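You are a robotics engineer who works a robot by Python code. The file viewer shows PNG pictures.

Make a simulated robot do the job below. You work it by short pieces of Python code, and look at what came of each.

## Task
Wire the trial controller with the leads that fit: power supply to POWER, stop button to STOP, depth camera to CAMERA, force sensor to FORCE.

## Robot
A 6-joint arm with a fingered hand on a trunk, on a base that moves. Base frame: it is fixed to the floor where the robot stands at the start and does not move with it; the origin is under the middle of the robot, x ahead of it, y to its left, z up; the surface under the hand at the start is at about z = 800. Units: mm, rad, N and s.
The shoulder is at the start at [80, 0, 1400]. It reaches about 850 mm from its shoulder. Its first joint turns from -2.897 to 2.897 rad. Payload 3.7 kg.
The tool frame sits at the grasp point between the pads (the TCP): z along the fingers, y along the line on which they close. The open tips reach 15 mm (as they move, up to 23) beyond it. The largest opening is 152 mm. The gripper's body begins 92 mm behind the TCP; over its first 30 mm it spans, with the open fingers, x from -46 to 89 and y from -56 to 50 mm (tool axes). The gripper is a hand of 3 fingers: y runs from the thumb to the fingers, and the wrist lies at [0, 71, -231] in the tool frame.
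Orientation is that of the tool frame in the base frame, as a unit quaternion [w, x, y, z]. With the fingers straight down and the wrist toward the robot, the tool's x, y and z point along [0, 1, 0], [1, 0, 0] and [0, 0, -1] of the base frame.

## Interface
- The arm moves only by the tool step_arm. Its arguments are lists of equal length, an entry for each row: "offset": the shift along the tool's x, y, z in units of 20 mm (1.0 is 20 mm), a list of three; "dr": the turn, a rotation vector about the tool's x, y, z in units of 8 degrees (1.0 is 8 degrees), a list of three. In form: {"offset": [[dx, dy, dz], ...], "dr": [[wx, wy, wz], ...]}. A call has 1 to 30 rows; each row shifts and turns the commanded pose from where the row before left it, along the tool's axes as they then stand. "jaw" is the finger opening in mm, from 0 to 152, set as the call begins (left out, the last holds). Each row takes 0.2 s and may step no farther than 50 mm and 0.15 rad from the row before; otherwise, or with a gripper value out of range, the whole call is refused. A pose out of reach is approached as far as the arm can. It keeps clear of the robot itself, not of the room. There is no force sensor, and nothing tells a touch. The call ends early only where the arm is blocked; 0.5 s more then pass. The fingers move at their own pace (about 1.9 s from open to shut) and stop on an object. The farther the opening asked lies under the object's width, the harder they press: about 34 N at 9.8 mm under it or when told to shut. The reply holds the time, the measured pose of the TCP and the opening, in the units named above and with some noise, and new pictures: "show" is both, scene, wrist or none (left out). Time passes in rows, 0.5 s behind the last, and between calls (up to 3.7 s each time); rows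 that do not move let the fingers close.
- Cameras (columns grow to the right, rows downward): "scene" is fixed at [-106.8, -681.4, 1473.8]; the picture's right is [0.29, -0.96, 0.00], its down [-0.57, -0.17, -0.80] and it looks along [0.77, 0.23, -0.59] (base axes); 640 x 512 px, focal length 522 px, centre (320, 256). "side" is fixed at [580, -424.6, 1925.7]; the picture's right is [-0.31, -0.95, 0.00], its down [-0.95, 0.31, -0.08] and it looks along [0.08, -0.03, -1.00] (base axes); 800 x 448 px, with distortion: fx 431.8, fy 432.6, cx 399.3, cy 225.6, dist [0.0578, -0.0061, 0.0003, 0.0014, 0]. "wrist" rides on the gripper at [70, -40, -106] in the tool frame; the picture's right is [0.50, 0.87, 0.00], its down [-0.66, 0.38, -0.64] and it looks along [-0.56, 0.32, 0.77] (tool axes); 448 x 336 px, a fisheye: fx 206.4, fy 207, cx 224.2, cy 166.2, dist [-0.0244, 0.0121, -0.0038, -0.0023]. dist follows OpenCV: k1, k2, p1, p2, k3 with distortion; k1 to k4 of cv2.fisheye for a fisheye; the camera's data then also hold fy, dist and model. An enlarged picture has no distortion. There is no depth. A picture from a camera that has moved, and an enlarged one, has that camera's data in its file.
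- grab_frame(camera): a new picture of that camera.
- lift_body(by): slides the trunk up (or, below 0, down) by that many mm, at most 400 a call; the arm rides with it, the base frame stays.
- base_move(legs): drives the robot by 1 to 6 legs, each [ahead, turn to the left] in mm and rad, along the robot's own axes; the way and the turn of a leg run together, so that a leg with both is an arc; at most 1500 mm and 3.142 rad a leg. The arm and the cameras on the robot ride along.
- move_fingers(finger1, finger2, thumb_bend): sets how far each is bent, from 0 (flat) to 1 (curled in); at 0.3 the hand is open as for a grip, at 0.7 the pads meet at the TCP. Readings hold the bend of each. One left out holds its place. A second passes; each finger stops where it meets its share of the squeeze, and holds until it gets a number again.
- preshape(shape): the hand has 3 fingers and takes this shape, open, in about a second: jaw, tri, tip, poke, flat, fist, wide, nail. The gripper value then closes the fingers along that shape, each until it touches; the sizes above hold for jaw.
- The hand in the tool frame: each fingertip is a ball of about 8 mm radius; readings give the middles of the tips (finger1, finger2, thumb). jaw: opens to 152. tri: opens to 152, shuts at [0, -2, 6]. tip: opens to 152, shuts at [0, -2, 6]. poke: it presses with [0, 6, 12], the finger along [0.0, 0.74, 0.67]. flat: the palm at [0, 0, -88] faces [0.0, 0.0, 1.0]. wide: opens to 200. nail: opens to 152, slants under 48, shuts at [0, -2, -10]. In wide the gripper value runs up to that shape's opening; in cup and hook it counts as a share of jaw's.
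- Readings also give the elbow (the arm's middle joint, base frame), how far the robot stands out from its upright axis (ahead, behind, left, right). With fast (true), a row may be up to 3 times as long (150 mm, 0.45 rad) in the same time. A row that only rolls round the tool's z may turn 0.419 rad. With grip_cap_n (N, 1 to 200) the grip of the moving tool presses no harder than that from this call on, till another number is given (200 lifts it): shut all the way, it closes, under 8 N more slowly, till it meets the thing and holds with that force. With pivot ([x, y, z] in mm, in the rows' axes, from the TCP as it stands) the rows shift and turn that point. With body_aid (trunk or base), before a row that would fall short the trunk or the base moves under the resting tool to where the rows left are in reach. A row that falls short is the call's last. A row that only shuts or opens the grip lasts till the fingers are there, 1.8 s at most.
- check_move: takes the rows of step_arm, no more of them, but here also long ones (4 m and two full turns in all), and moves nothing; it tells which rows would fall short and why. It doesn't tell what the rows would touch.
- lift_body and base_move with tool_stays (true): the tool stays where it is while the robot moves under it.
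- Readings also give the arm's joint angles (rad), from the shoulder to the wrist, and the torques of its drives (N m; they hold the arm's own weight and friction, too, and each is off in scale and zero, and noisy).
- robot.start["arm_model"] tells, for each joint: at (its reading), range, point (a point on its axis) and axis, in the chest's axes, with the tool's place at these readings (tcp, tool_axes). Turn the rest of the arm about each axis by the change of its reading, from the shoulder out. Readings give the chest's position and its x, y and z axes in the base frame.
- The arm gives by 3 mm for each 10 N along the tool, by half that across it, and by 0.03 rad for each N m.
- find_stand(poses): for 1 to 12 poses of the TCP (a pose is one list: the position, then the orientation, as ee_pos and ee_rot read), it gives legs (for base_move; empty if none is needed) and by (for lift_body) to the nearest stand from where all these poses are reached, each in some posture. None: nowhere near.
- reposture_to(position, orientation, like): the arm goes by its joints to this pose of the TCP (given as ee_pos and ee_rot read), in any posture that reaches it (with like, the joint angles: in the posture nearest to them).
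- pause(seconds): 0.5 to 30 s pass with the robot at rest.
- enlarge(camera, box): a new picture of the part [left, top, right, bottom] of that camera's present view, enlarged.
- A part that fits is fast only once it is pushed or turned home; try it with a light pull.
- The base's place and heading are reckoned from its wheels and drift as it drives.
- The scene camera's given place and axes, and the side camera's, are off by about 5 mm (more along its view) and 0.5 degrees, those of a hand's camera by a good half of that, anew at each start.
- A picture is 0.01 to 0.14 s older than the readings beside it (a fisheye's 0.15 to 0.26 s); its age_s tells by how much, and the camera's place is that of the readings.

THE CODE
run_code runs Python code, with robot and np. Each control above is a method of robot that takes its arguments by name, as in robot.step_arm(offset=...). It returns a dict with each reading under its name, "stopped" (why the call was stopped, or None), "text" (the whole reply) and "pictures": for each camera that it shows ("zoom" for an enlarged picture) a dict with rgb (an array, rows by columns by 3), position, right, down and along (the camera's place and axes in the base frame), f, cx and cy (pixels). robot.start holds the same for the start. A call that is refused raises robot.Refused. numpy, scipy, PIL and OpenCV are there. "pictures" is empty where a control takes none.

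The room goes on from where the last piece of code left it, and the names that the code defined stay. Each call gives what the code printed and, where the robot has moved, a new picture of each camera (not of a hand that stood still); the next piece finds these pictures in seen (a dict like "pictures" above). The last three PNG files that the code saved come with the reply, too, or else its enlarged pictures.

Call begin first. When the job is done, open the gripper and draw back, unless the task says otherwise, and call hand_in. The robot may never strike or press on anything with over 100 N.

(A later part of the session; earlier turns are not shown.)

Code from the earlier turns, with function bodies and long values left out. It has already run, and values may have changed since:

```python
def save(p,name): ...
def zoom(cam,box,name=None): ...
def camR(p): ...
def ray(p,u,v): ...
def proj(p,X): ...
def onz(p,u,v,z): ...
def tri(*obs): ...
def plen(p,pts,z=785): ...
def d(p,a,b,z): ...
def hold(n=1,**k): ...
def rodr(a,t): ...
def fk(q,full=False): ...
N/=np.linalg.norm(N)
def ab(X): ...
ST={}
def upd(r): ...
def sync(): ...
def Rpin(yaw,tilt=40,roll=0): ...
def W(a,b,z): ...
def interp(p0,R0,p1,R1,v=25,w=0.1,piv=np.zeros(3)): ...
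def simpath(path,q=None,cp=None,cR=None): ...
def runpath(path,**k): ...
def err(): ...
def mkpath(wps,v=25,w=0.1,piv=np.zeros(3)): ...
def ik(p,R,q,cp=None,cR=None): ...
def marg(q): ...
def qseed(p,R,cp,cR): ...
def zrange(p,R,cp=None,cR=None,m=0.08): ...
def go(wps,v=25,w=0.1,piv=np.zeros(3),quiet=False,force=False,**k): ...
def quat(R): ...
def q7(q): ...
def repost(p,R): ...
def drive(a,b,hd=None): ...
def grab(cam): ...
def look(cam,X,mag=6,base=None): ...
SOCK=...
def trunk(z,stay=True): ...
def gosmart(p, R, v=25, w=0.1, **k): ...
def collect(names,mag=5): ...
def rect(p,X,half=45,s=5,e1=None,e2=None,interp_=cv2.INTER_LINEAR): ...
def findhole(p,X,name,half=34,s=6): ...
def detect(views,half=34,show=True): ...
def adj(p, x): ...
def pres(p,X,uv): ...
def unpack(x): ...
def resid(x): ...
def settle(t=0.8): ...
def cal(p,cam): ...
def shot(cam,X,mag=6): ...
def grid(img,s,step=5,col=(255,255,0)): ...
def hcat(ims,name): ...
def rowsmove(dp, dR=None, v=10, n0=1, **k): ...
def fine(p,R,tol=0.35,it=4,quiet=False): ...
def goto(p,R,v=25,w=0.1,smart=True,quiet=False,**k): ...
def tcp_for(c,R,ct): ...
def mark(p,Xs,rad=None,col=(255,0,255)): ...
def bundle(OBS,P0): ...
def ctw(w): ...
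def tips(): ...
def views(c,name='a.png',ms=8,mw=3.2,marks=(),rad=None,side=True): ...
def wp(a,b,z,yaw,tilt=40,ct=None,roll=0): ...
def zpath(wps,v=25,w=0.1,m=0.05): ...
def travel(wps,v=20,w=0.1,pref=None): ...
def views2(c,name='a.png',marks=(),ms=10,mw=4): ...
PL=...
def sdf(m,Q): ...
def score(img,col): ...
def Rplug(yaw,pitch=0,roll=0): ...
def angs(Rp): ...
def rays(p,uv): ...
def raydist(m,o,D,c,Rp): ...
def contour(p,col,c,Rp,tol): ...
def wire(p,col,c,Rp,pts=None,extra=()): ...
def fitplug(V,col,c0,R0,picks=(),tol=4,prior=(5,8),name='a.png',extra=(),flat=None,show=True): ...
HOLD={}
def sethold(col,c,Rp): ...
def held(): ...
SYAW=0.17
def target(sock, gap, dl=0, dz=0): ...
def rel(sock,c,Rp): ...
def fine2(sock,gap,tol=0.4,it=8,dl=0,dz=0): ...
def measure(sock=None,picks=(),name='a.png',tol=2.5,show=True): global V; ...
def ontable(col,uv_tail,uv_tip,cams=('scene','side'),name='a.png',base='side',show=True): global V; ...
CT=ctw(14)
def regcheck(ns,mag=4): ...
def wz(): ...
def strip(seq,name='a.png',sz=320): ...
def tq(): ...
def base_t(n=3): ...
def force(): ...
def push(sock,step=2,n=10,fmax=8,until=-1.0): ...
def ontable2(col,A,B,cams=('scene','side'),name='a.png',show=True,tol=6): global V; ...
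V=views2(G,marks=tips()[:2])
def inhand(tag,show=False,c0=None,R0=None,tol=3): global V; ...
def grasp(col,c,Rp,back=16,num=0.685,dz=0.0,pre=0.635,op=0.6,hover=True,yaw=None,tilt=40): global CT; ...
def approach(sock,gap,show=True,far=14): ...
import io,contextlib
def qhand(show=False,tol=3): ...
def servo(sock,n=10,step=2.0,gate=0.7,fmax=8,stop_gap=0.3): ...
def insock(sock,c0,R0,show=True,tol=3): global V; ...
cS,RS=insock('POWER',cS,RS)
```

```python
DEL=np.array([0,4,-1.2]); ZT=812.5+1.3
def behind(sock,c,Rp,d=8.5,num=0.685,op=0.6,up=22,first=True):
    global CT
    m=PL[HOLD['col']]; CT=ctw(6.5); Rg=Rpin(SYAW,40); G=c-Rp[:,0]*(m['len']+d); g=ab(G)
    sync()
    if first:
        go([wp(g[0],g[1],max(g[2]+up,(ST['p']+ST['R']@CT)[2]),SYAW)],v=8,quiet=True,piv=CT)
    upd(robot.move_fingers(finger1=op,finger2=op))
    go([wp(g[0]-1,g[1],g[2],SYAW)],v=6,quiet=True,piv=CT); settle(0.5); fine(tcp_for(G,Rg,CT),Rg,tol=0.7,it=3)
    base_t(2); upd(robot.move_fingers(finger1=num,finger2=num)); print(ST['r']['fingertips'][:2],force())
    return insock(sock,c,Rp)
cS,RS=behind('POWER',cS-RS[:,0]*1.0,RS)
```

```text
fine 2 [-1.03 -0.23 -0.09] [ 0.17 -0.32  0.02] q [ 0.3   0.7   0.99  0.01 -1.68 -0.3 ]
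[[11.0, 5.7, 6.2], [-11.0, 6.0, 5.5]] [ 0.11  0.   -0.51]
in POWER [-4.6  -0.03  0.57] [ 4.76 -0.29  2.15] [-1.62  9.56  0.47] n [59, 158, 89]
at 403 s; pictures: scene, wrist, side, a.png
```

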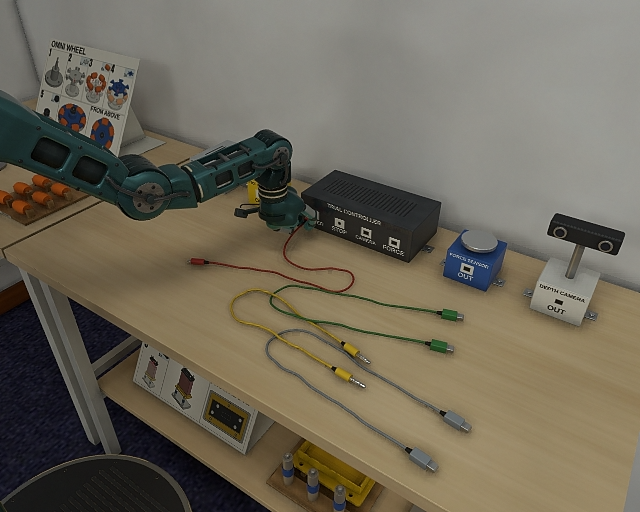

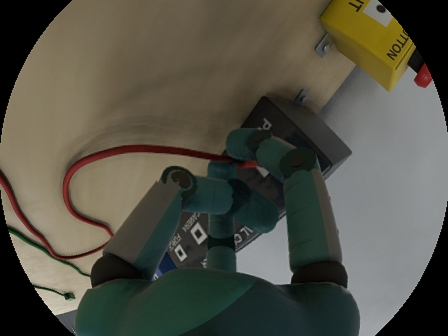

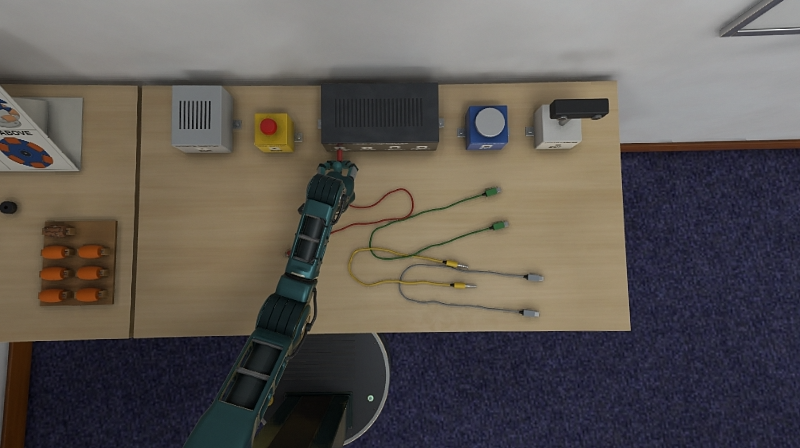

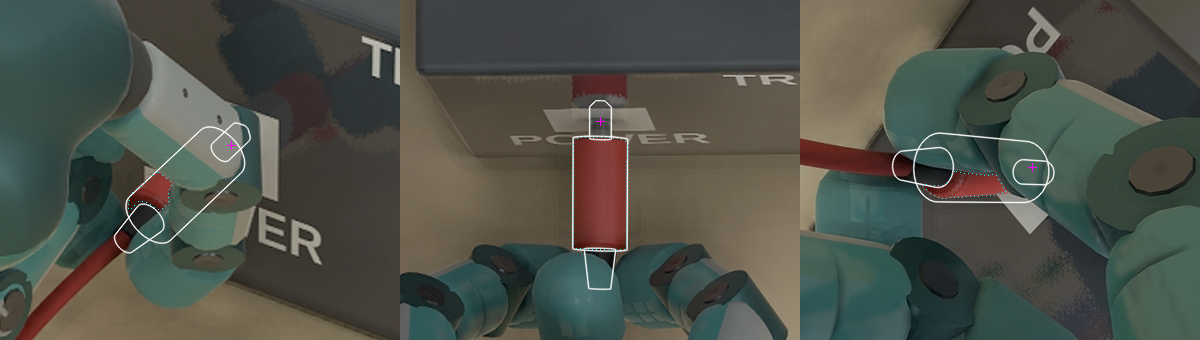

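```python
def home(sock,c,Rp,n=8,step=1.5,fmax=16,lift=None):
    Rs=Rplug(SYAW)
    for i in range(n):
        pc=Rs.T@(ST['p']+ST['R']@CT-SOCK[sock]); d=np.r_[step,np.clip(-0.5*pc[1],-1,1),np.clip(-0.6*(pc[2]+1.0),-1.5,2)]
        rowsmove(Rs@d,n0=2); F=force(); pc=Rs.T@(ST['p']+ST['R']@CT-SOCK[sock])
        print(i,'pinch',pc,'F',F,ST['r']['fingertips'][:2],end=' '); c,Rp=insock(sock,c,Rp)
        if F[0]>fmax: break
    return c,Rp
cS,RS=home('POWER',cS,RS,n=8,fmax=13)
```

```text
0 pinch [-40.02  -1.74  -4.03] F [ 0.47 -0.51  0.5 ] [[9.5, 6.4, 7.4], [-11.0, 6.0, 5.5]] in POWER [-4.57 -0.35  0.09] [ 4.87 -0.08  1.15] [1.65 6.39 0.01] n [61, 157, 79]
1 pinch [-37.75  -0.6   -2.73] F [-0.16  0.35  1.59] [[11.7, 5.9, 4.0], [-9.9, 6.4, 5.6]] in POWER [-4.61 -0.05  0.32] [ 4.88 -0.03  0.69] [0.1  2.23 0.13] n [63, 151, 86]
2 pinch [-37.22  -0.96  -0.73] F [-0.29 -0.06  2.45] [[11.2, 4.9, 5.0], [-9.9, 6.4, 5.6]] in POWER [-4.79 -0.07  0.67] [ 4.71 -0.02  0.44] [ 0.26 -1.38  0.13] n [65, 146, 87]
3 pinch [-36.36  -0.69  -0.63] F [0.96 0.72 1.59] [[11.1, 5.5, 4.2], [-9.9, 6.4, 5.6]] in POWER [-4.62  0.08  0.84] [ 4.88 -0.07  0.96] [-0.94  0.75  0.12] n [66, 143, 91]
4 pinch [-36.42  -0.53  -0.93] F [3.75 0.73 1.64] [[8.3, 4.6, 8.6], [-12.3, 7.3, 8.5]] in POWER [-4.66 -0.23  0.32] [4.82 0.09 0.84] [1.92 3.14 0.02] n [61, 142, 82]
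5 pinch [-34.61   0.04  -1.83] F [4.22 1.27 2.41] [[9.4, 5.2, 5.7], [-10.8, 5.7, 7.1]] in POWER [-4.51 -0.06  0.6 ] [ 4.98 -0.11  0.98] [-0.28  2.29  0.13] n [65, 140, 85]
6 pinch [-34.19   0.08  -1.77] F [6.18 1.55 2.87] [[9.4, 5.2, 5.7], [-10.8, 5.7, 7.1]] in POWER [-4.49 -0.04  0.63] [ 5.01 -0.11  0.87] [-0.4   1.46  0.13] n [65, 139, 85]
7 pinch [-33.64   0.99  -2.17] F [6.37 0.06 2.05] [[11.1, 6.1, 5.6], [-10.0, 6.4, 4.9]] in POWER [-4.37  0.45  0.63] [5.13 0.14 0.47] [-1.87 -0.98  0.14] n [70, 137, 93]
at 410 s; pictures: scene, wrist, side, a.png
```

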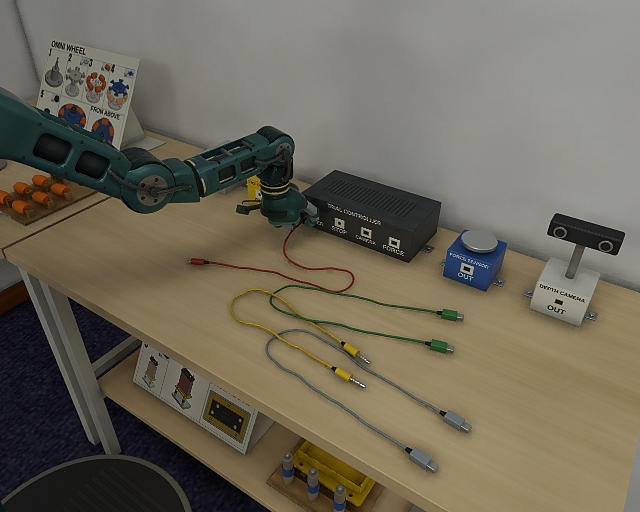

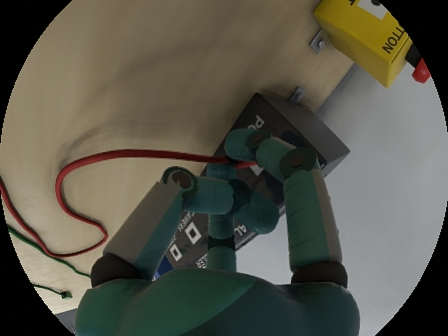

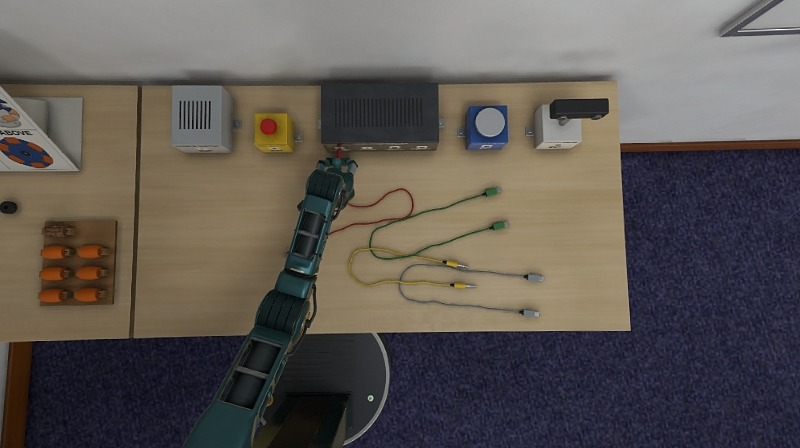

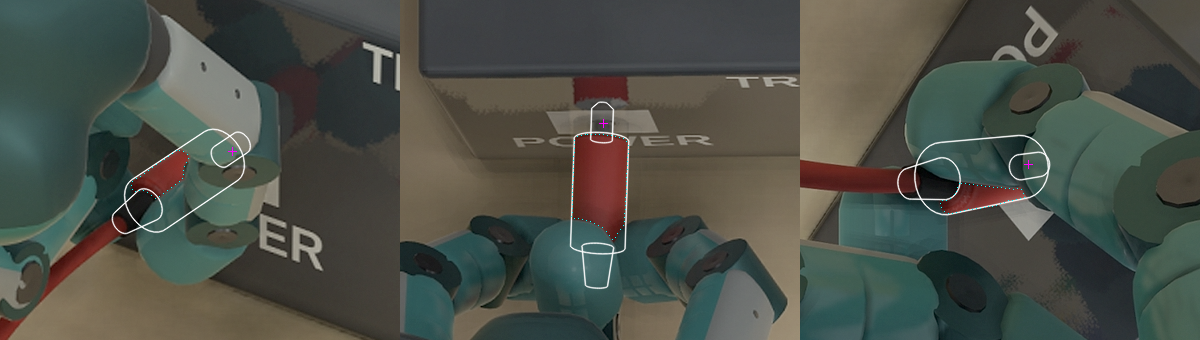

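```python
rowsmove(W(-9,0,-1),v=3,n0=2); print(force()); cS,RS=insock('POWER',cS,RS,show=False)
upd(robot.move_fingers(finger1=0.64,finger2=0.64)); cS,RS=insock('POWER',cS,RS,show=False)
G=cS-RS[:,0]*(28+8.5)+W(0,0,0.5); Rg=Rpin(SYAW,40); fine(tcp_for(G,Rg,CT),Rg,tol=0.7,it=3)
base_t(2); upd(robot.move_fingers(finger1=0.72,finger2=0.72)); print(ST['r']['fingertips'][:2],force()); cS,RS=insock('POWER',cS,RS,show=False)
def home(sock,c,Rp,n=8,step=1.5,fmax=16,z0=0.3):
    Rs=Rplug(SYAW)
    for i in range(n):
        pc=Rs.T@(ST['p']+ST['R']@CT-SOCK[sock]); d=np.r_[step,np.clip(-0.4*pc[1],-1,1),np.clip(-0.5*(pc[2]-z0),-1.5,2)]
        rowsmove(Rs@d,n0=2); F=force(); pc=Rs.T@(ST['p']+ST['R']@CT-SOCK[sock])
        print(i,'pinch',pc,'F',F,ST['r']['fingertips'][:2],end=' '); c,Rp=insock(sock,c,Rp)
        f=rel(sock,c,Rp)[0]
        if F[0]>fmax or (f[0]>-0.8 and F[0]>5): break
    return c,Rp
cS,RS=home('POWER',cS,RS,n=10,fmax=15)
```

```text
[ 1.05  0.32 -0.86]
in POWER [-4.55  0.31  1.67] [ 4.93 -0.1   1.21] [-2.42 -2.77  0.12] n [55, 152, 71]
in POWER [-4.35  0.56  1.11] [5.12 0.02 0.8 ] [-3.29 -1.84  0.08] n [118, 156, 145]
fine 2 [-0.45 -0.48  0.03] [-0.09  0.01  0.12] q [ 0.29  0.7   1.02 -0.   -1.72 -0.3 ]
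[[7.5, 5.2, 5.5], [-8.9, 5.0, 6.2]] [ 1.07 -0.18 -1.74]
in POWER [-4.26  0.29  0.44] [ 5.23 -0.09  0.77] [-2.3   2.04  0.08] n [31, 156, 0]
0 pinch [-41.51   0.71   0.4 ] F [ 2.13 -0.2   1.08] [[7.5, 5.2, 5.5], [-8.9, 5.0, 6.2]] in POWER [-4.31  0.12  0.7 ] [ 5.17 -0.16  1.32] [-1.68  3.75  0.05] n [34, 157, 0]
1 pinch [-41.19   0.72   0.29] F [ 3.28 -0.31  1.46] [[7.5, 5.2, 5.5], [-8.9, 5.0, 6.2]] in POWER [-4.34  0.09  0.6 ] [ 5.14 -0.18  1.23] [-1.64  3.8   0.05] n [35, 156, 0]
2 pinch [-40.93   0.25   2.95] F [ 6.87 -0.56  1.29] [[7.5, 5.2, 5.5], [-8.9, 5.0, 6.2]] in POWER [-4.27  0.05  0.8 ] [ 5.2  -0.21  1.55] [-1.57  4.52  0.04] n [35, 155, 0]
3 pinch [-40.44   1.35  -0.44] F [ 7.71 -0.09  1.31] [[7.5, 5.2, 5.5], [-8.9, 5.0, 6.2]] in POWER [-4.18 -0.03  1.53] [ 5.19 -0.42  3.1 ] [-2.38  9.47  0.14] n [38, 155, 25]
4 pinch [-39.45   1.52  -1.85] F [9.17 0.   2.78] [[7.7, 4.6, 5.6], [-8.9, 5.0, 6.2]] in POWER [-3.97 -0.1   0.98] [ 5.4  -0.27  2.54] [-1.03  9.45 -0.08] n [45, 150, 28]
5 pinch [-38.57  -0.93   0.23] F [10.94  0.17  1.97] [[7.7, 4.6, 5.6], [-8.9, 5.0, 6.2]] in POWER [-3.55 -0.32  1.32] [ 5.84 -0.32  2.8 ] [-0.01  8.99 -0.24] n [46, 151, 0]
6 pinch [-38.19  -1.12  -0.31] F [10.35  0.35  5.02] [[7.7, 4.6, 5.6], [-8.9, 5.0, 6.2]] in POWER [-3.33 -0.27  0.99] [ 6.06 -0.16  2.44] [ 0.67  8.79 -0.35] n [48, 151, 0]
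7 pinch [-35.48   1.22   1.46] F [8.74 0.05 2.24] [[7.7, 4.6, 5.6], [-8.9, 5.0, 6.2]] in POWER [ 0.26 -0.1   1.64] [ 9.69 -0.38  2.82] [-1.73  7.12 -0.02] n [39, 150, 0]
at 423 s; pictures: scene, wrist, side, a.png
```

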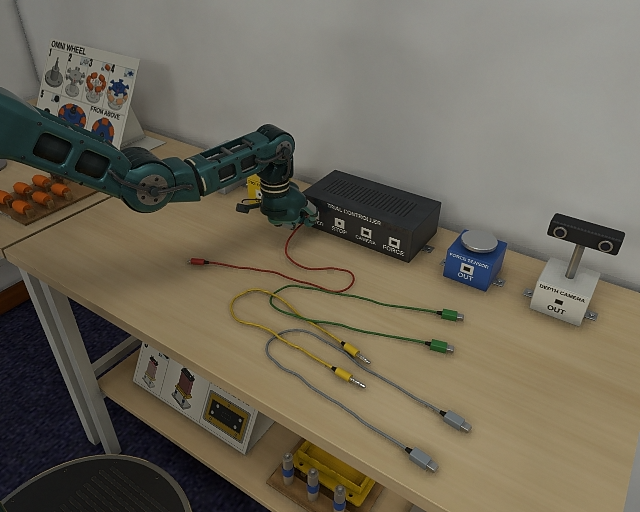

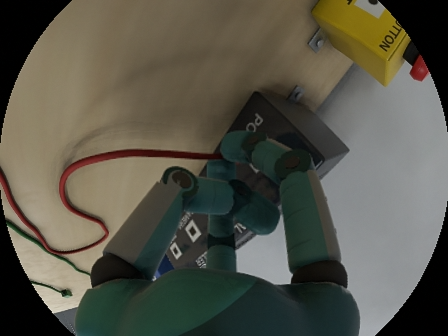

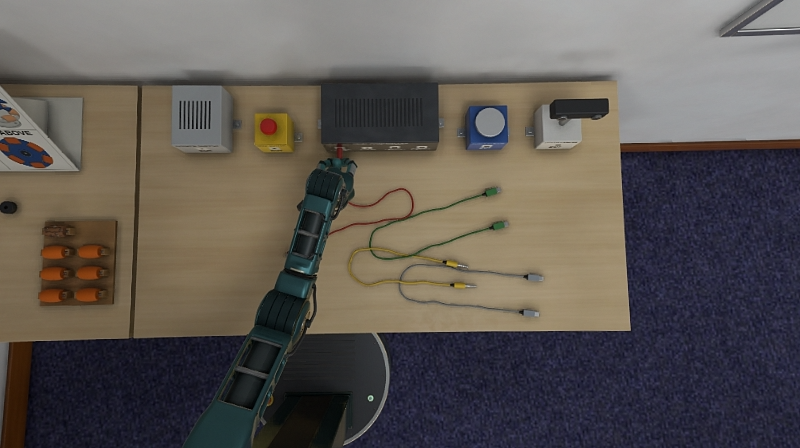

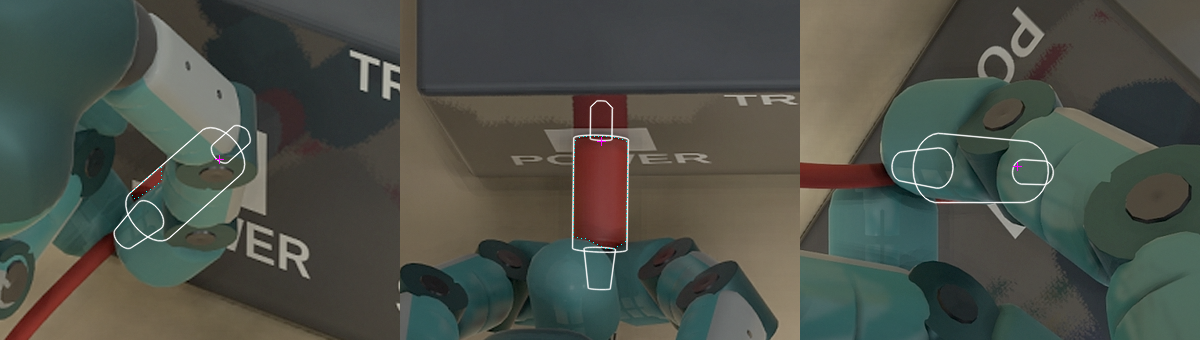

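```python
def pulltest(sock,c,Rp,fp=3.0):
    Rs=Rplug(SYAW)
    for i in range(10):
        F=force(); st=3 if F[0]>3 else 1.5
        pc=Rs.T@(ST['p']+ST['R']@CT-SOCK[sock])
        rowsmove(Rs@np.r_[-st,np.clip(-0.3*pc[1],-1,1),np.clip(-0.25*F[2],-1,1)],n0=2); F=force(); print('pull F',F,end=' '); c,Rp=insock(sock,c,Rp,show=False)
        if F[0]<-fp or rel(sock,c,Rp)[0][0]<-2: break
    rowsmove(Rs[:,0]*2,n0=1); return c,Rp
def release(sock,c,Rp,op=0.6):
    upd(robot.move_fingers(finger1=op,finger2=op)); sync(); rowsmove(W(-5,0,14),v=7,n0=0); rowsmove(W(-30,0,16),v=12,n0=3)
    return insock(sock,c,Rp)
rowsmove(N*1.5,n0=2); print(force())
cS,RS=pulltest('POWER',SOCK['POWER'].copy(),Rplug(SYAW))
cS,RS=release('POWER',cS,RS)
```

```text
[10.38  0.33  2.67]
pull F [6.61 0.   1.37] in POWER [0.6  0.07 0.47] [10.09  0.01  0.89] [-0.38  2.54  0.01] n [40, 152, 0]
pull F [ 4.16  0.1  -2.11] in POWER [0.59 0.03 0.61] [10.08 -0.06  1.16] [-0.54  3.33  0.02] n [38, 154, 0]
pull F [-2.05  0.39 -1.94] in POWER [ 0.53 -0.1   2.08] [ 9.95 -0.27  3.28] [-1.04  7.29  0.06] n [39, 157, 0]
pull F [-2.62 -0.83 -2.11] in POWER [ 0.34 -0.33  3.14] [ 9.69 -0.48  4.8 ] [-0.88 10.05  0.04] n [37, 157, 0]
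pull F [-6.   -0.32 -0.33] in POWER [ 0.17 -0.34  3.87] [ 9.51 -0.61  5.61] [-1.63 10.54  0.17] n [32, 157, 0]
in POWER [0.37 0.03 0.22] [9.86 0.13 0.49] [ 0.58  1.58 -0.06] n [129, 158, 65]
at 432 s; pictures: scene, wrist, side, a.png
```

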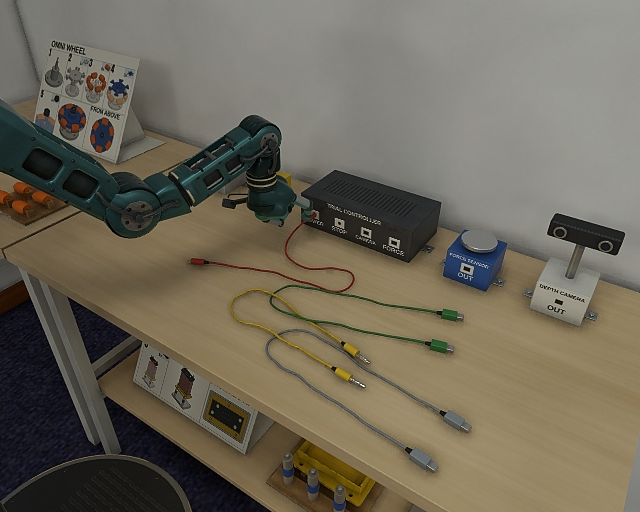

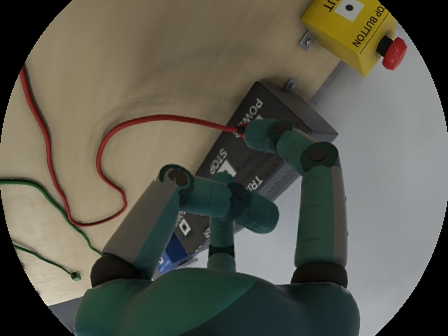

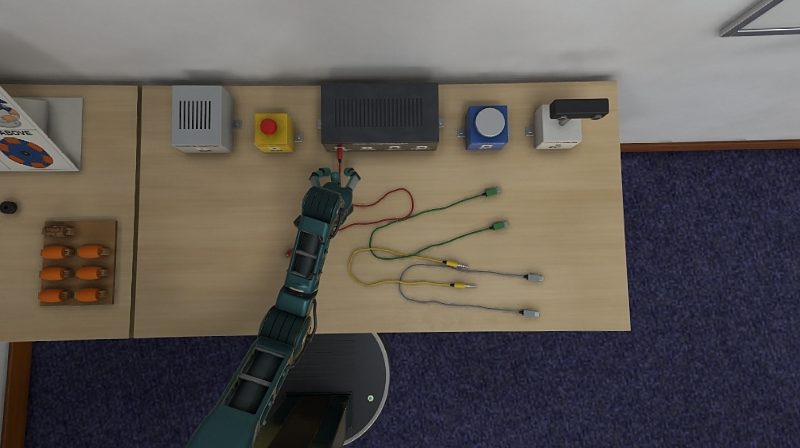

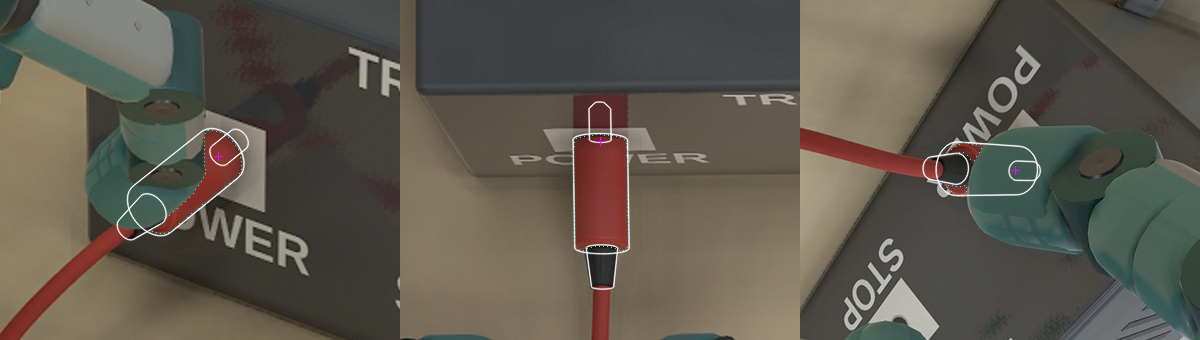

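```python
CT=ctw(14)
travel([wp(880,-40,900,10),wp(830,160,900,40)],v=25); settle(0.5)
sc=cal(seen['scene'],'scene'); A=onz(sc,209,263,810);B=onz(sc,188,260.5,810); print(ab(A),ab(B))
HOLD['col']='red'; cA,RA=ontable2('red',A,B,cams=('scene','side'))
```

```text
trunk 1380.2 None err [-0.61  1.27 -0.6 ] [ 0.13 -0.01  0.12]
at [822.33 152.22 896.4 ] err [2.13 0.44 0.86] [-0.18  0.37 -0.48] q [-0.06  0.36  1.52 -0.   -1.89 -0.63] chest z 1378.4
[721.14  17.79 810.  ] [701.86  61.22 810.  ]
red face [704.79  53.63 809.59] tip [700.42  62.06 809.61] yaw/pitch/roll [117.39   0.14  -0.  ] sd [0.12 0.09 0.16 0.53 0.5  0.44]
at 437 s; pictures: scene, wrist, side, a.png
```

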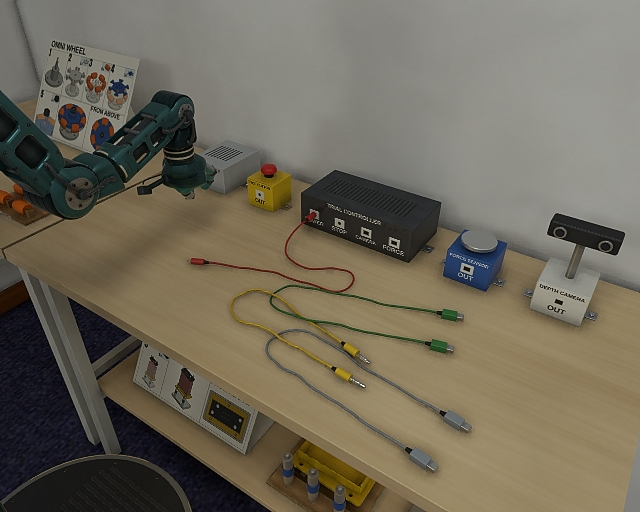

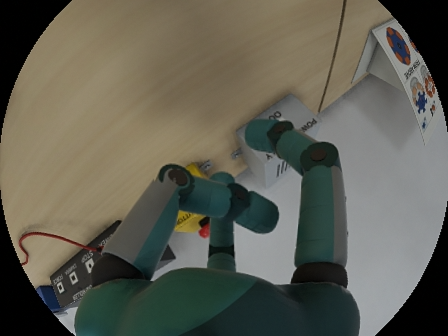

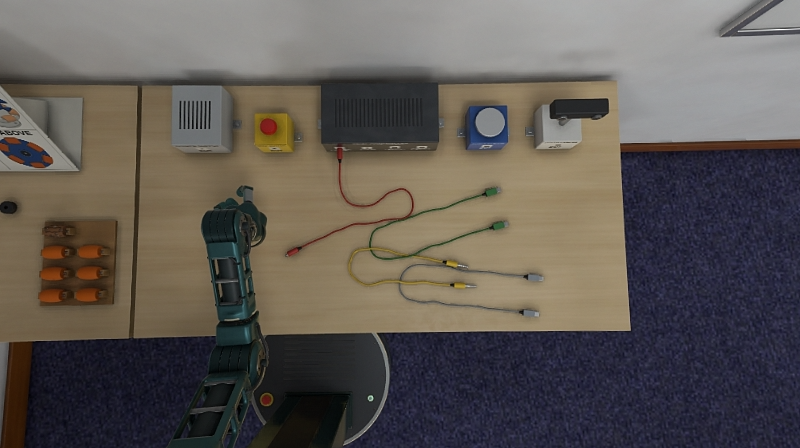

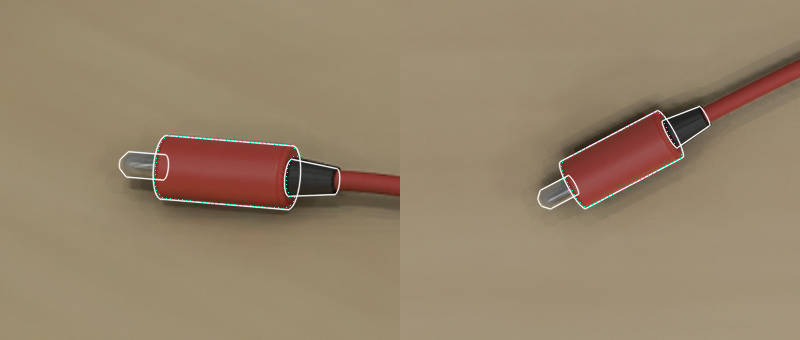

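```python
travel([wp(760,90,880,80)],v=25)
grasp('red',cA,RA,num=0.69,dz=1.4)
rowsmove(W(0,0,10),v=4,n0=0); rowsmove(W(0,0,20),v=8,n0=2); inhand('lifted',show=True);
```

```text
at [758.99  77.2  878.3 ] err [ 1.21 -0.21  2.76] [ 0.09 -0.19  0.12] q [ 0.2   0.36  1.45  0.   -1.81 -1.61] chest z 1378.4
at [718.91  26.37 838.5 ] err [ 0.9  -1.75 -2.08] [ 0.02 -0.25  0.3 ] q [ 0.28  0.45  1.16  0.   -1.6  -2.34] chest z 1379.1
at [717.01  29.02 818.1 ] err [-0.99  0.91  1.32] [-0.12  0.37 -0.08] q [ 0.28  0.46  1.06 -0.01 -1.52 -2.33] chest z 1379.1
fine 2 [-1.55 -0.64  0.32] [ 0.02  0.04 -0.09] q [ 0.28  0.45  1.06  0.   -1.51 -2.33]
before pinch [-2.36 -1.31  0.43] [-0.02  0.42 -0.13] [[19.6, 10.8, 5.5], [-19.2, 11.4, 6.0]]
pinched [ 0.11 -0.04 -5.67] [[12.5, 6.8, 7.7], [-12.2, 7.6, 7.8]] [0.66, 0.66, 1.0]
red face [704.48  52.97 810.22] tip [699.88  61.29 810.4 ] yaw/pitch/roll [118.95   1.05  -0.02] sd [0.41 0.21 0.41 1.32 0.6  1.41]
  > on table t 451.7 tips in plug frame [-17.63   0.99   1.11] sep 24.7 tipz [7.7 7.8]
red face [701.07  52.44 837.53] tip [696.57  60.8  837.46] yaw/pitch/roll [118.33  -0.47   0.04] sd [1.31 0.59 0.97 2.14 0.68 2.99]
  > lifted t 453.7 tips in plug frame [-17.69  -0.81   1.74] sep 24.2 tipz [7.7 8. ]
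at 454 s; pictures: scene, wrist, side, a.png
```

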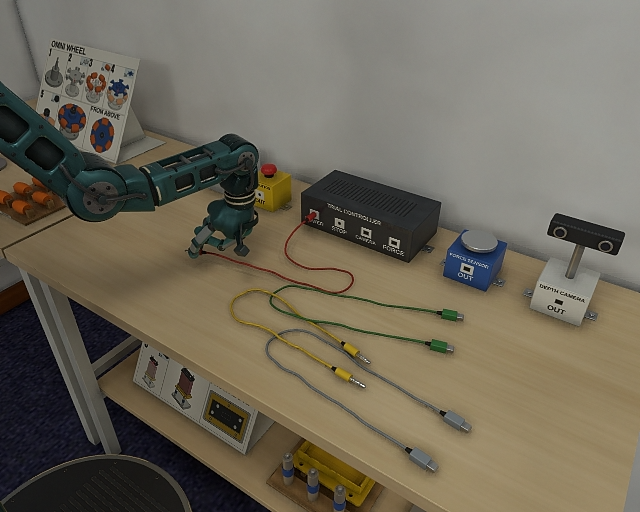

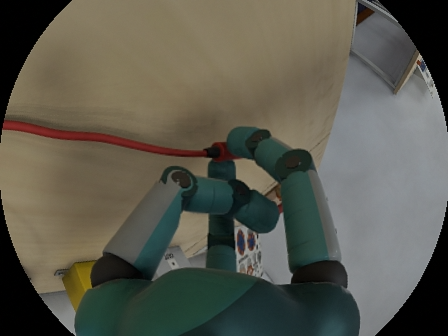

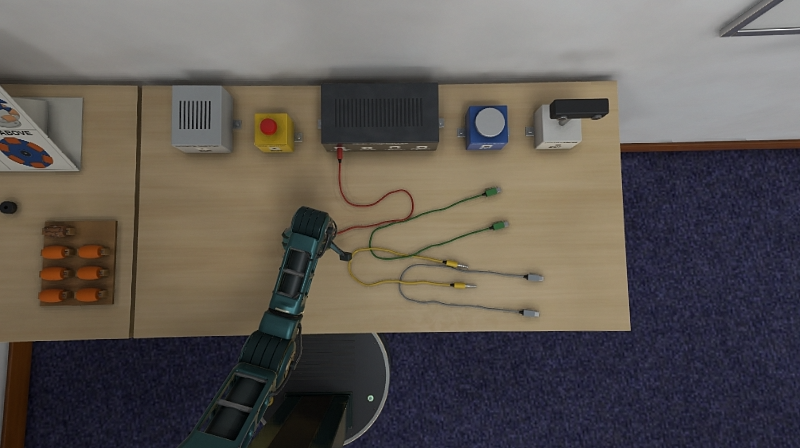

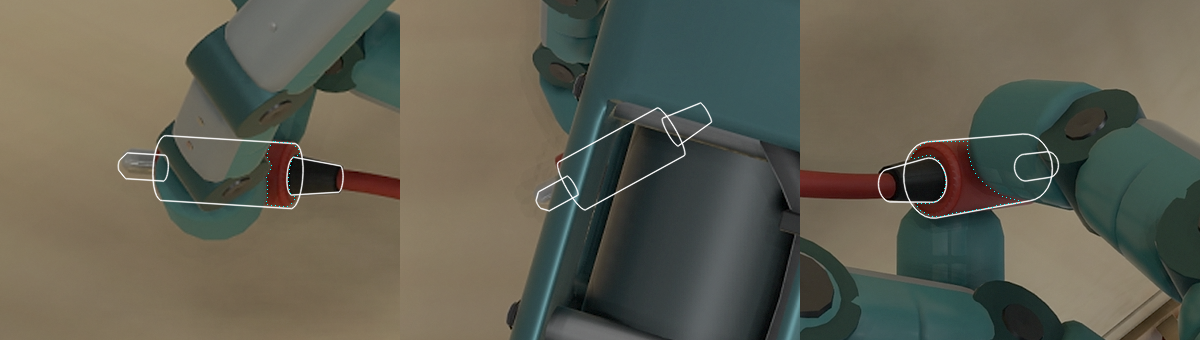

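```python
travel([wp(740,130,846,90),wp(810,220,846,45),wp(865,262,846,5)],v=18)
travel([wp(926,262,848,0)],v=12,pref=1250); settle(0.5)
print(ST['cp'],zrange(*target('PS',0)))
approach('PS',14);
```

```text
at [852.54 261.19 841.9 ] err [0.23 0.3  0.32] [-0.22 -0.06  0.2 ] q [-0.42  0.51  1.06 -0.   -1.58  0.32] chest z 1378.5
trunk 1302.3 None err [-1.24 -0.71  1.  ] [0.18 0.14 0.16]
at [916.2 261.6 843.3] err [ 2.94 -0.4  -0.28] [-0.05 -0.25  0.04] q [-0.38  0.74  0.93 -0.   -1.67  0.38] chest z 1302.2
[ 266.3  -11.4 1302.3] (np.int64(1200), np.int64(1330))
red face [944.16 263.38 840.12] tip [953.65 263.58 840.07] yaw/pitch/roll [ 1.26 -0.31  0.09] sd [3.   3.   3.   1.78 5.76 6.  ]
  > pre t 462.4 tips in plug frame [-20.38  -1.3    1.95] sep 18.3 tipz [6.1 5.8]
fine2 3 [-13.97  -0.5   -0.06] [-4.47 -0.54 -0.1 ] [-0.24 -0.22  0.06]
red face [957.18 261.81 843.36] tip [966.68 261.8  843.32] yaw/pitch/roll [-0.07 -0.22  0.06] sd [3.   3.   3.   1.9  5.72 6.  ]
  > aligned t 468.3 tips in plug frame [-20.38  -1.3    1.95] sep 18.3 tipz [6.1 5.8]
REL [-14.06  -0.53  -0.16] [-4.56 -0.57 -0.2 ] [-0.24 -0.22  0.06]
at 468 s; pictures: scene, wrist, side, a.png
```

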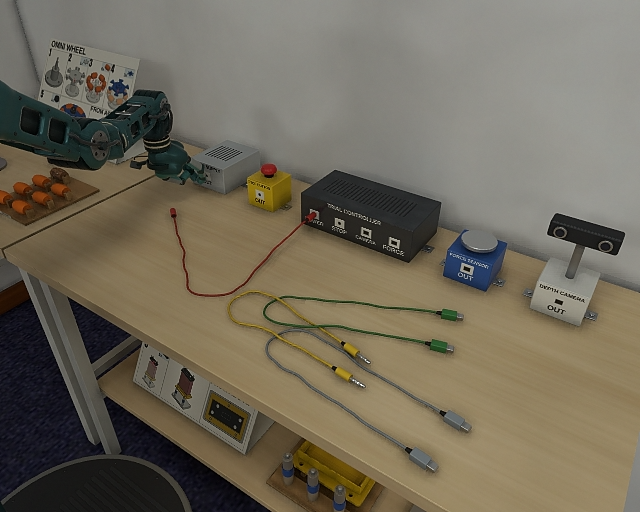

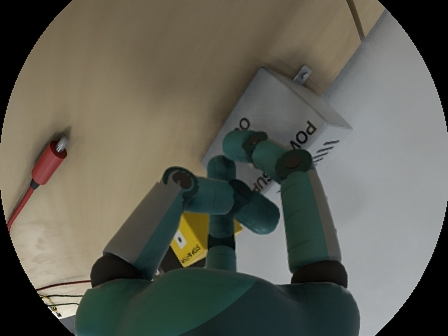

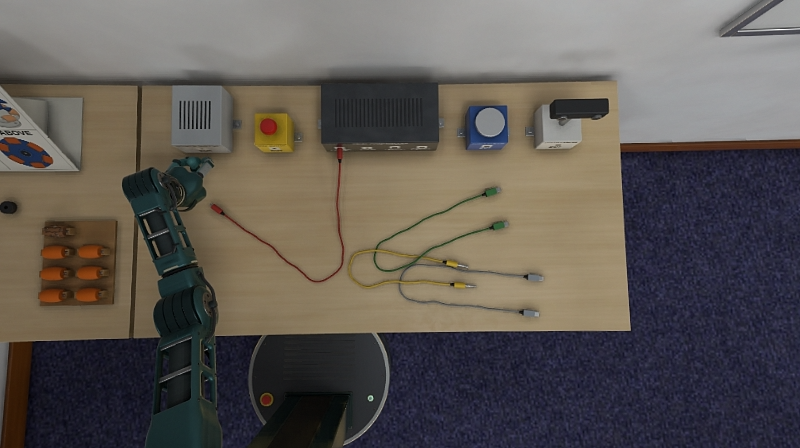

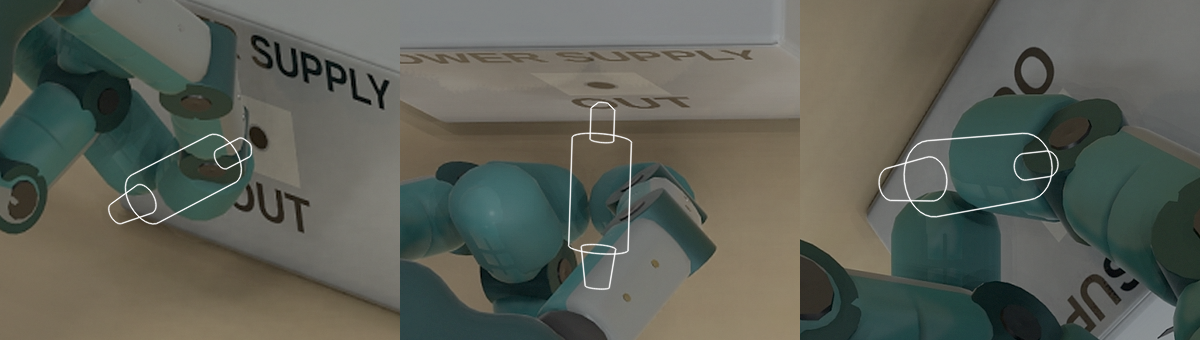

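```python
sync(); rowsmove(W(-50,0,30),v=15); upd(robot.move_fingers(finger1=0.655,finger2=0.655))
travel([wp(760,300,880,0)],v=25)
def touch(a,b,yaw,tilt,roll=0):
    R=Rpin(yaw,tilt,roll); ct=np.array([0,9,6.]); 
    travel([(tcp_for(W(a,b,835),R,ct),R)],v=20); sync(); go([(tcp_for(W(a,b,816),R,ct),R)],v=8,quiet=True); base_t(2); out=[]
    for i in range(14):
        rowsmove(W(0,0,-1),n0=2); F=force(); z=(ST['p']+ST['R']@ct)[2]; out.append((round(z,1),round(F[2],1)))
        if F[2]<-5: break
    print('tilt',tilt,'roll',roll,out[-5:],ST['r']['fingertips'][:2]); rowsmove(W(0,0,20),v=10); upd(robot.move_fingers(finger1=0.62,finger2=0.62)); upd(robot.move_fingers(finger1=0.655,finger2=0.655))
for t in [40,25,10,-5]:
    try: touch(730,290,0,t)
    except RuntimeError as e: print(t,e)
```

```text
trunk 1367.9 None err [ 0.26  0.19 -0.3 ] [0. 0. 0.]
at [747.31 299.72 875.7 ] err [ 0.05 -0.28  0.12] [-0.04 -0.35  0.29] q [-0.64  0.29  1.59 -0.   -1.88  0.63] chest z 1367.8
at [716.98 292.18 831.4 ] err [-2.27  2.18 -2.41] [-0.04  0.24 -0.2 ] q [-0.67  0.2   1.57  0.   -1.77  0.67] chest z 1367.8
tilt 40 roll 0 [(np.float64(813.1), np.float64(-3.0)), (np.float64(811.2), np.float64(1.9)), (np.float64(811.3), np.float64(0.2)), (np.float64(811.3), np.float64(-4.9)), (np.float64(811.7), np.float64(-7.1))] [[15.0, 8.7, 6.8], [-16.1, 8.7, 5.8]]
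trunk 1399.8 None err [ 0.1   0.03 -0.1 ] [0. 0. 0.]
at [720.29 289.35 837.9 ] err [ 0.98 -0.65  1.27] [ 0.01 -0.11  0.39] q [-0.57  0.35  1.3   0.14 -1.87  0.58] chest z 1399.8
tilt 25 roll 0 [(np.float64(816.2), np.float64(0.4)), (np.float64(812.7), np.float64(1.3)), (np.float64(812.5), np.float64(2.3)), (np.float64(810.6), np.float64(0.1)), (np.float64(809.7), np.float64(-5.1))] [[14.9, 9.6, 6.3], [-16.0, 9.1, 6.6]]
trunk 1429.3 None err [1.57 1.65 0.5 ] [0. 0. 0.]
at [718.16 288.46 837.8 ] err [-1.94 -1.54 -1.55] [0.1  0.24 0.17] q [-0.49  0.58  0.8   0.25 -1.84  0.49] chest z 1429.3
tilt 10 roll 0 [(np.float64(813.1), np.float64(0.1)), (np.float64(813.0), np.float64(0.8)), (np.float64(811.3), np.float64(0.8)), (np.float64(811.3), np.float64(1.4)), (np.float64(811.2), np.float64(-6.3))] [[15.1, 8.4, 5.6], [-14.9, 9.6, 6.5]]
-5 no trunk height
at 512 s; pictures: scene, wrist, side
```

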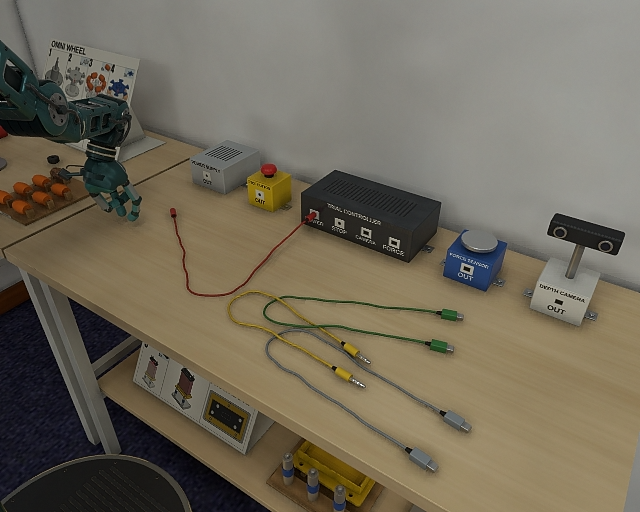

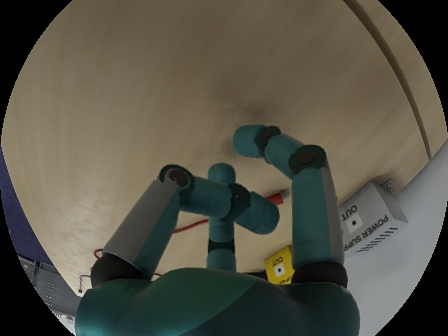

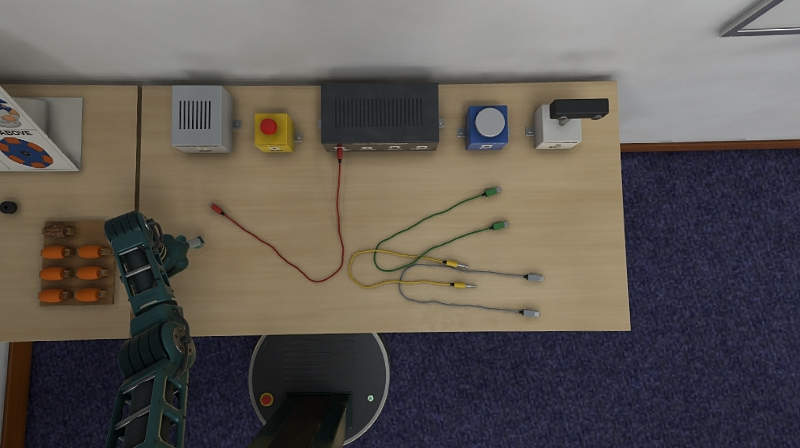

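```python
sd=cal(seen['side'],'side'); A=onz(sd,225,215.5,810);B=onz(sd,209,203,810)
cA,RA=ontable2('red',A,B,cams=('scene','side'),show=False)
travel([wp(790,250,870,30)],v=25)
grasp('red',cA,RA,num=0.71,dz=0.3)
for cap in [20,12,8]:
    upd(hold(5,grip_cap_n=cap)); print(cap,force(),ST['r']['fingertips'][:2]); inhand(f'cap {cap}')
rowsmove(W(0,0,8),v=4,n0=2); inhand('lifted',show=True);
```

```text
red face [831.52 247.84 810.1 ] tip [837.33 255.36 810.28] yaw/pitch/roll [52.34  1.07 -0.01] sd [0.13 0.13 0.18 0.53 0.57 0.31]
at [779.17 243.43 866.7 ] err [ 0.2  -0.2   1.12] [-0.15  0.03 -0.14] q [-0.35  0.25  1.38 -0.   -1.63 -0.18] chest z 1430.9
at [812.63 225.63 842.  ] err [-1.33  0.55  1.42] [ 0.46 -0.22 -0.03] q [-0.2   0.42  1.02  0.01 -1.43 -0.72] chest z 1430.9
at [814.28 225.74 815.  ] err [ 0.32  0.65 -0.68] [0.18 0.26 0.1 ] q [-0.2   0.47  0.84  0.   -1.31 -0.72] chest z 1430.9
fine 2 [0.09 0.37 0.02] [ 0.1  -0.16 -0.04] q [-0.2   0.47  0.82  0.   -1.28 -0.72]
before pinch [ 0.76  0.89 -1.56] [-0.19  0.42  0.33] [[19.6, 11.5, 5.9], [-19.2, 11.0, 5.8]]
pinched [ 2.3   2.52 -9.29] [[11.3, 6.7, 9.4], [-11.9, 7.0, 10.1]] [0.66, 0.65, 1.0]
red face [832.73 247.58 809.06] tip [838.55 255.08 808.89] yaw/pitch/roll [52.2  -1.07 -0.01] sd [0.19 0.28 0.28 0.67 0.78 0.92]
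  > on table t 526.0 tips in plug frame [-17.14   0.01  -0.02] sep 23.2 tipz [ 9.4 10.1]
20 [ 1.58  1.29 -8.03] [[11.7, 7.3, 9.9], [-11.9, 7.0, 10.1]]
red face [832.73 247.58 809.28] tip [838.57 255.07 809.12] yaw/pitch/roll [52.04 -0.94 -0.01] sd [0.19 0.28 0.26 0.67 0.76 0.9 ]
  > cap 20 t 527.1 tips in plug frame [-17.03   0.11   0.02] sep 23.6 tipz [ 9.9 10.1]
12 [ 2.31  2.09 -8.87] [[11.7, 7.3, 9.9], [-14.0, 6.4, 9.9]]
red face [832.87 247.62 809.14] tip [838.73 255.1  808.98] yaw/pitch/roll [51.91 -1.   -0.01] sd [0.18 0.24 0.26 0.64 0.71 0.77]
  > cap 12 t 528.4 tips in plug frame [-17.66  -0.86   0.11] sep 25.7 tipz [9.9 9.9]
8 [ 1.27  2.28 -8.4 ] [[12.0, 7.7, 10.6], [-14.0, 6.4, 9.9]]
red face [832.85 247.54 809.26] tip [838.7  255.02 809.12] yaw/pitch/roll [52.01 -0.84  0.05] sd [0.18 0.24 0.26 0.65 0.72 0.8 ]
  > cap 8 t 529.5 tips in plug frame [-17.26  -0.75  -0.08] sep 26.0 tipz [10.6  9.9]
red face [832.41 249.72 811.47] tip [837.83 257.49 812.21] yaw/pitch/roll [55.13  4.45  0.06] sd [0.19 0.23 0.28 0.79 0.96 1.12]
  > lifted t 530.5 tips in plug frame [-17.79   1.61   2.49] sep 27.0 tipz [11.1  9.9]
at 531 s; pictures: scene, wrist, side, a.png
```

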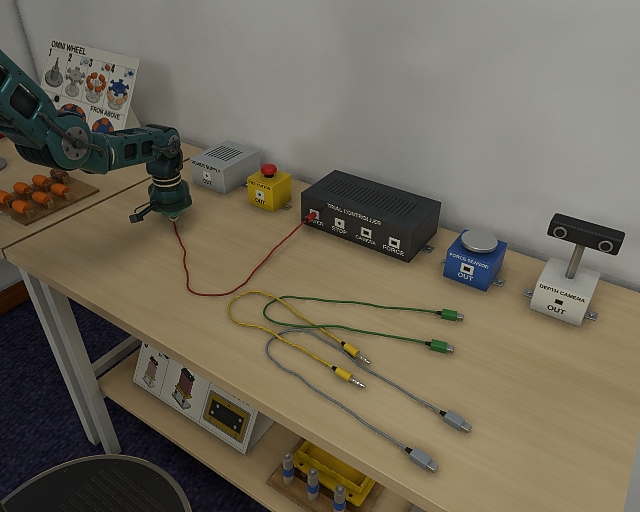

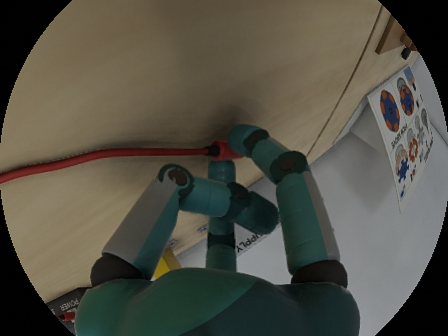

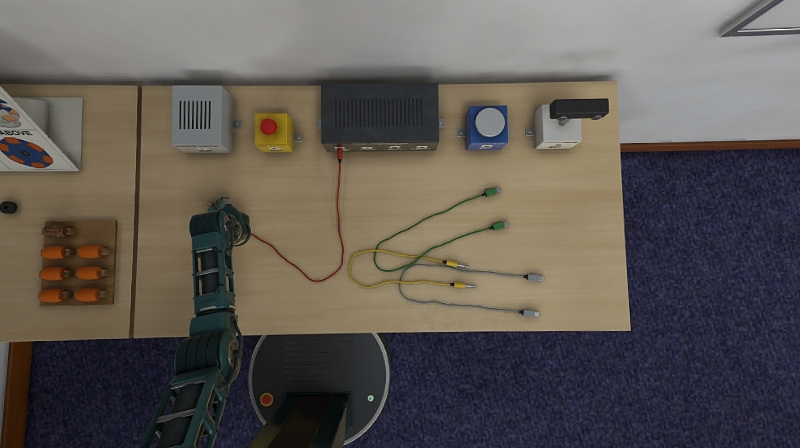

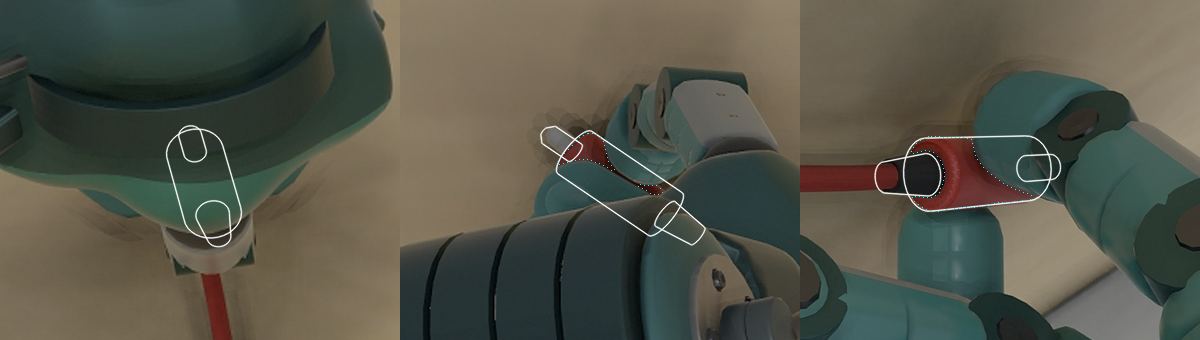

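```python
zc=(ST['p']+ST['R']@CT)[2]+1.0; print(zc)
travel([wp(850,255,zc,25),wp(875,262,zc,0)],v=12)
travel([wp(922,262,zc,0)],v=10,pref=1240); settle(0.5)
inhand('below socket',show=True); print(ST['cp'],zrange(*target('PS',0)))
```

```text
821.7632044724922
trunk 1390.9 None err [ 0.36 -1.14  1.3 ] [0. 0. 0.]
at [862.79 261.62 816.3 ] err [ 0.53 -0.38 -1.04] [ 0.02  0.07 -0.28] q [-0.43  0.61  0.73  0.   -1.34  0.43] chest z 1390.9
trunk 1258.6 None err [-0.81  0.9   0.4 ] [0. 0. 0.]
at [910.62 262.66 816.6 ] err [ 1.36  0.66 -0.74] [ 0.02  0.07 -0.28] q [-0.39  0.73  1.02  0.   -1.75  0.39] chest z 1258.5
red face [940.28 261.92 812.43] tip [949.77 261.57 812.71] yaw/pitch/roll [-2.14  1.68  0.4 ] sd [0.11 0.13 0.18 0.56 0.53 0.44]
  > below socket t 538.9 tips in plug frame [-17.7   -0.55   0.66] sep 26.9 tipz [12.   9.9]
[ 266.9  -10.8 1258.6] (np.int64(1210), np.int64(1330))
at 539 s; pictures: scene, wrist, side, a.png
```

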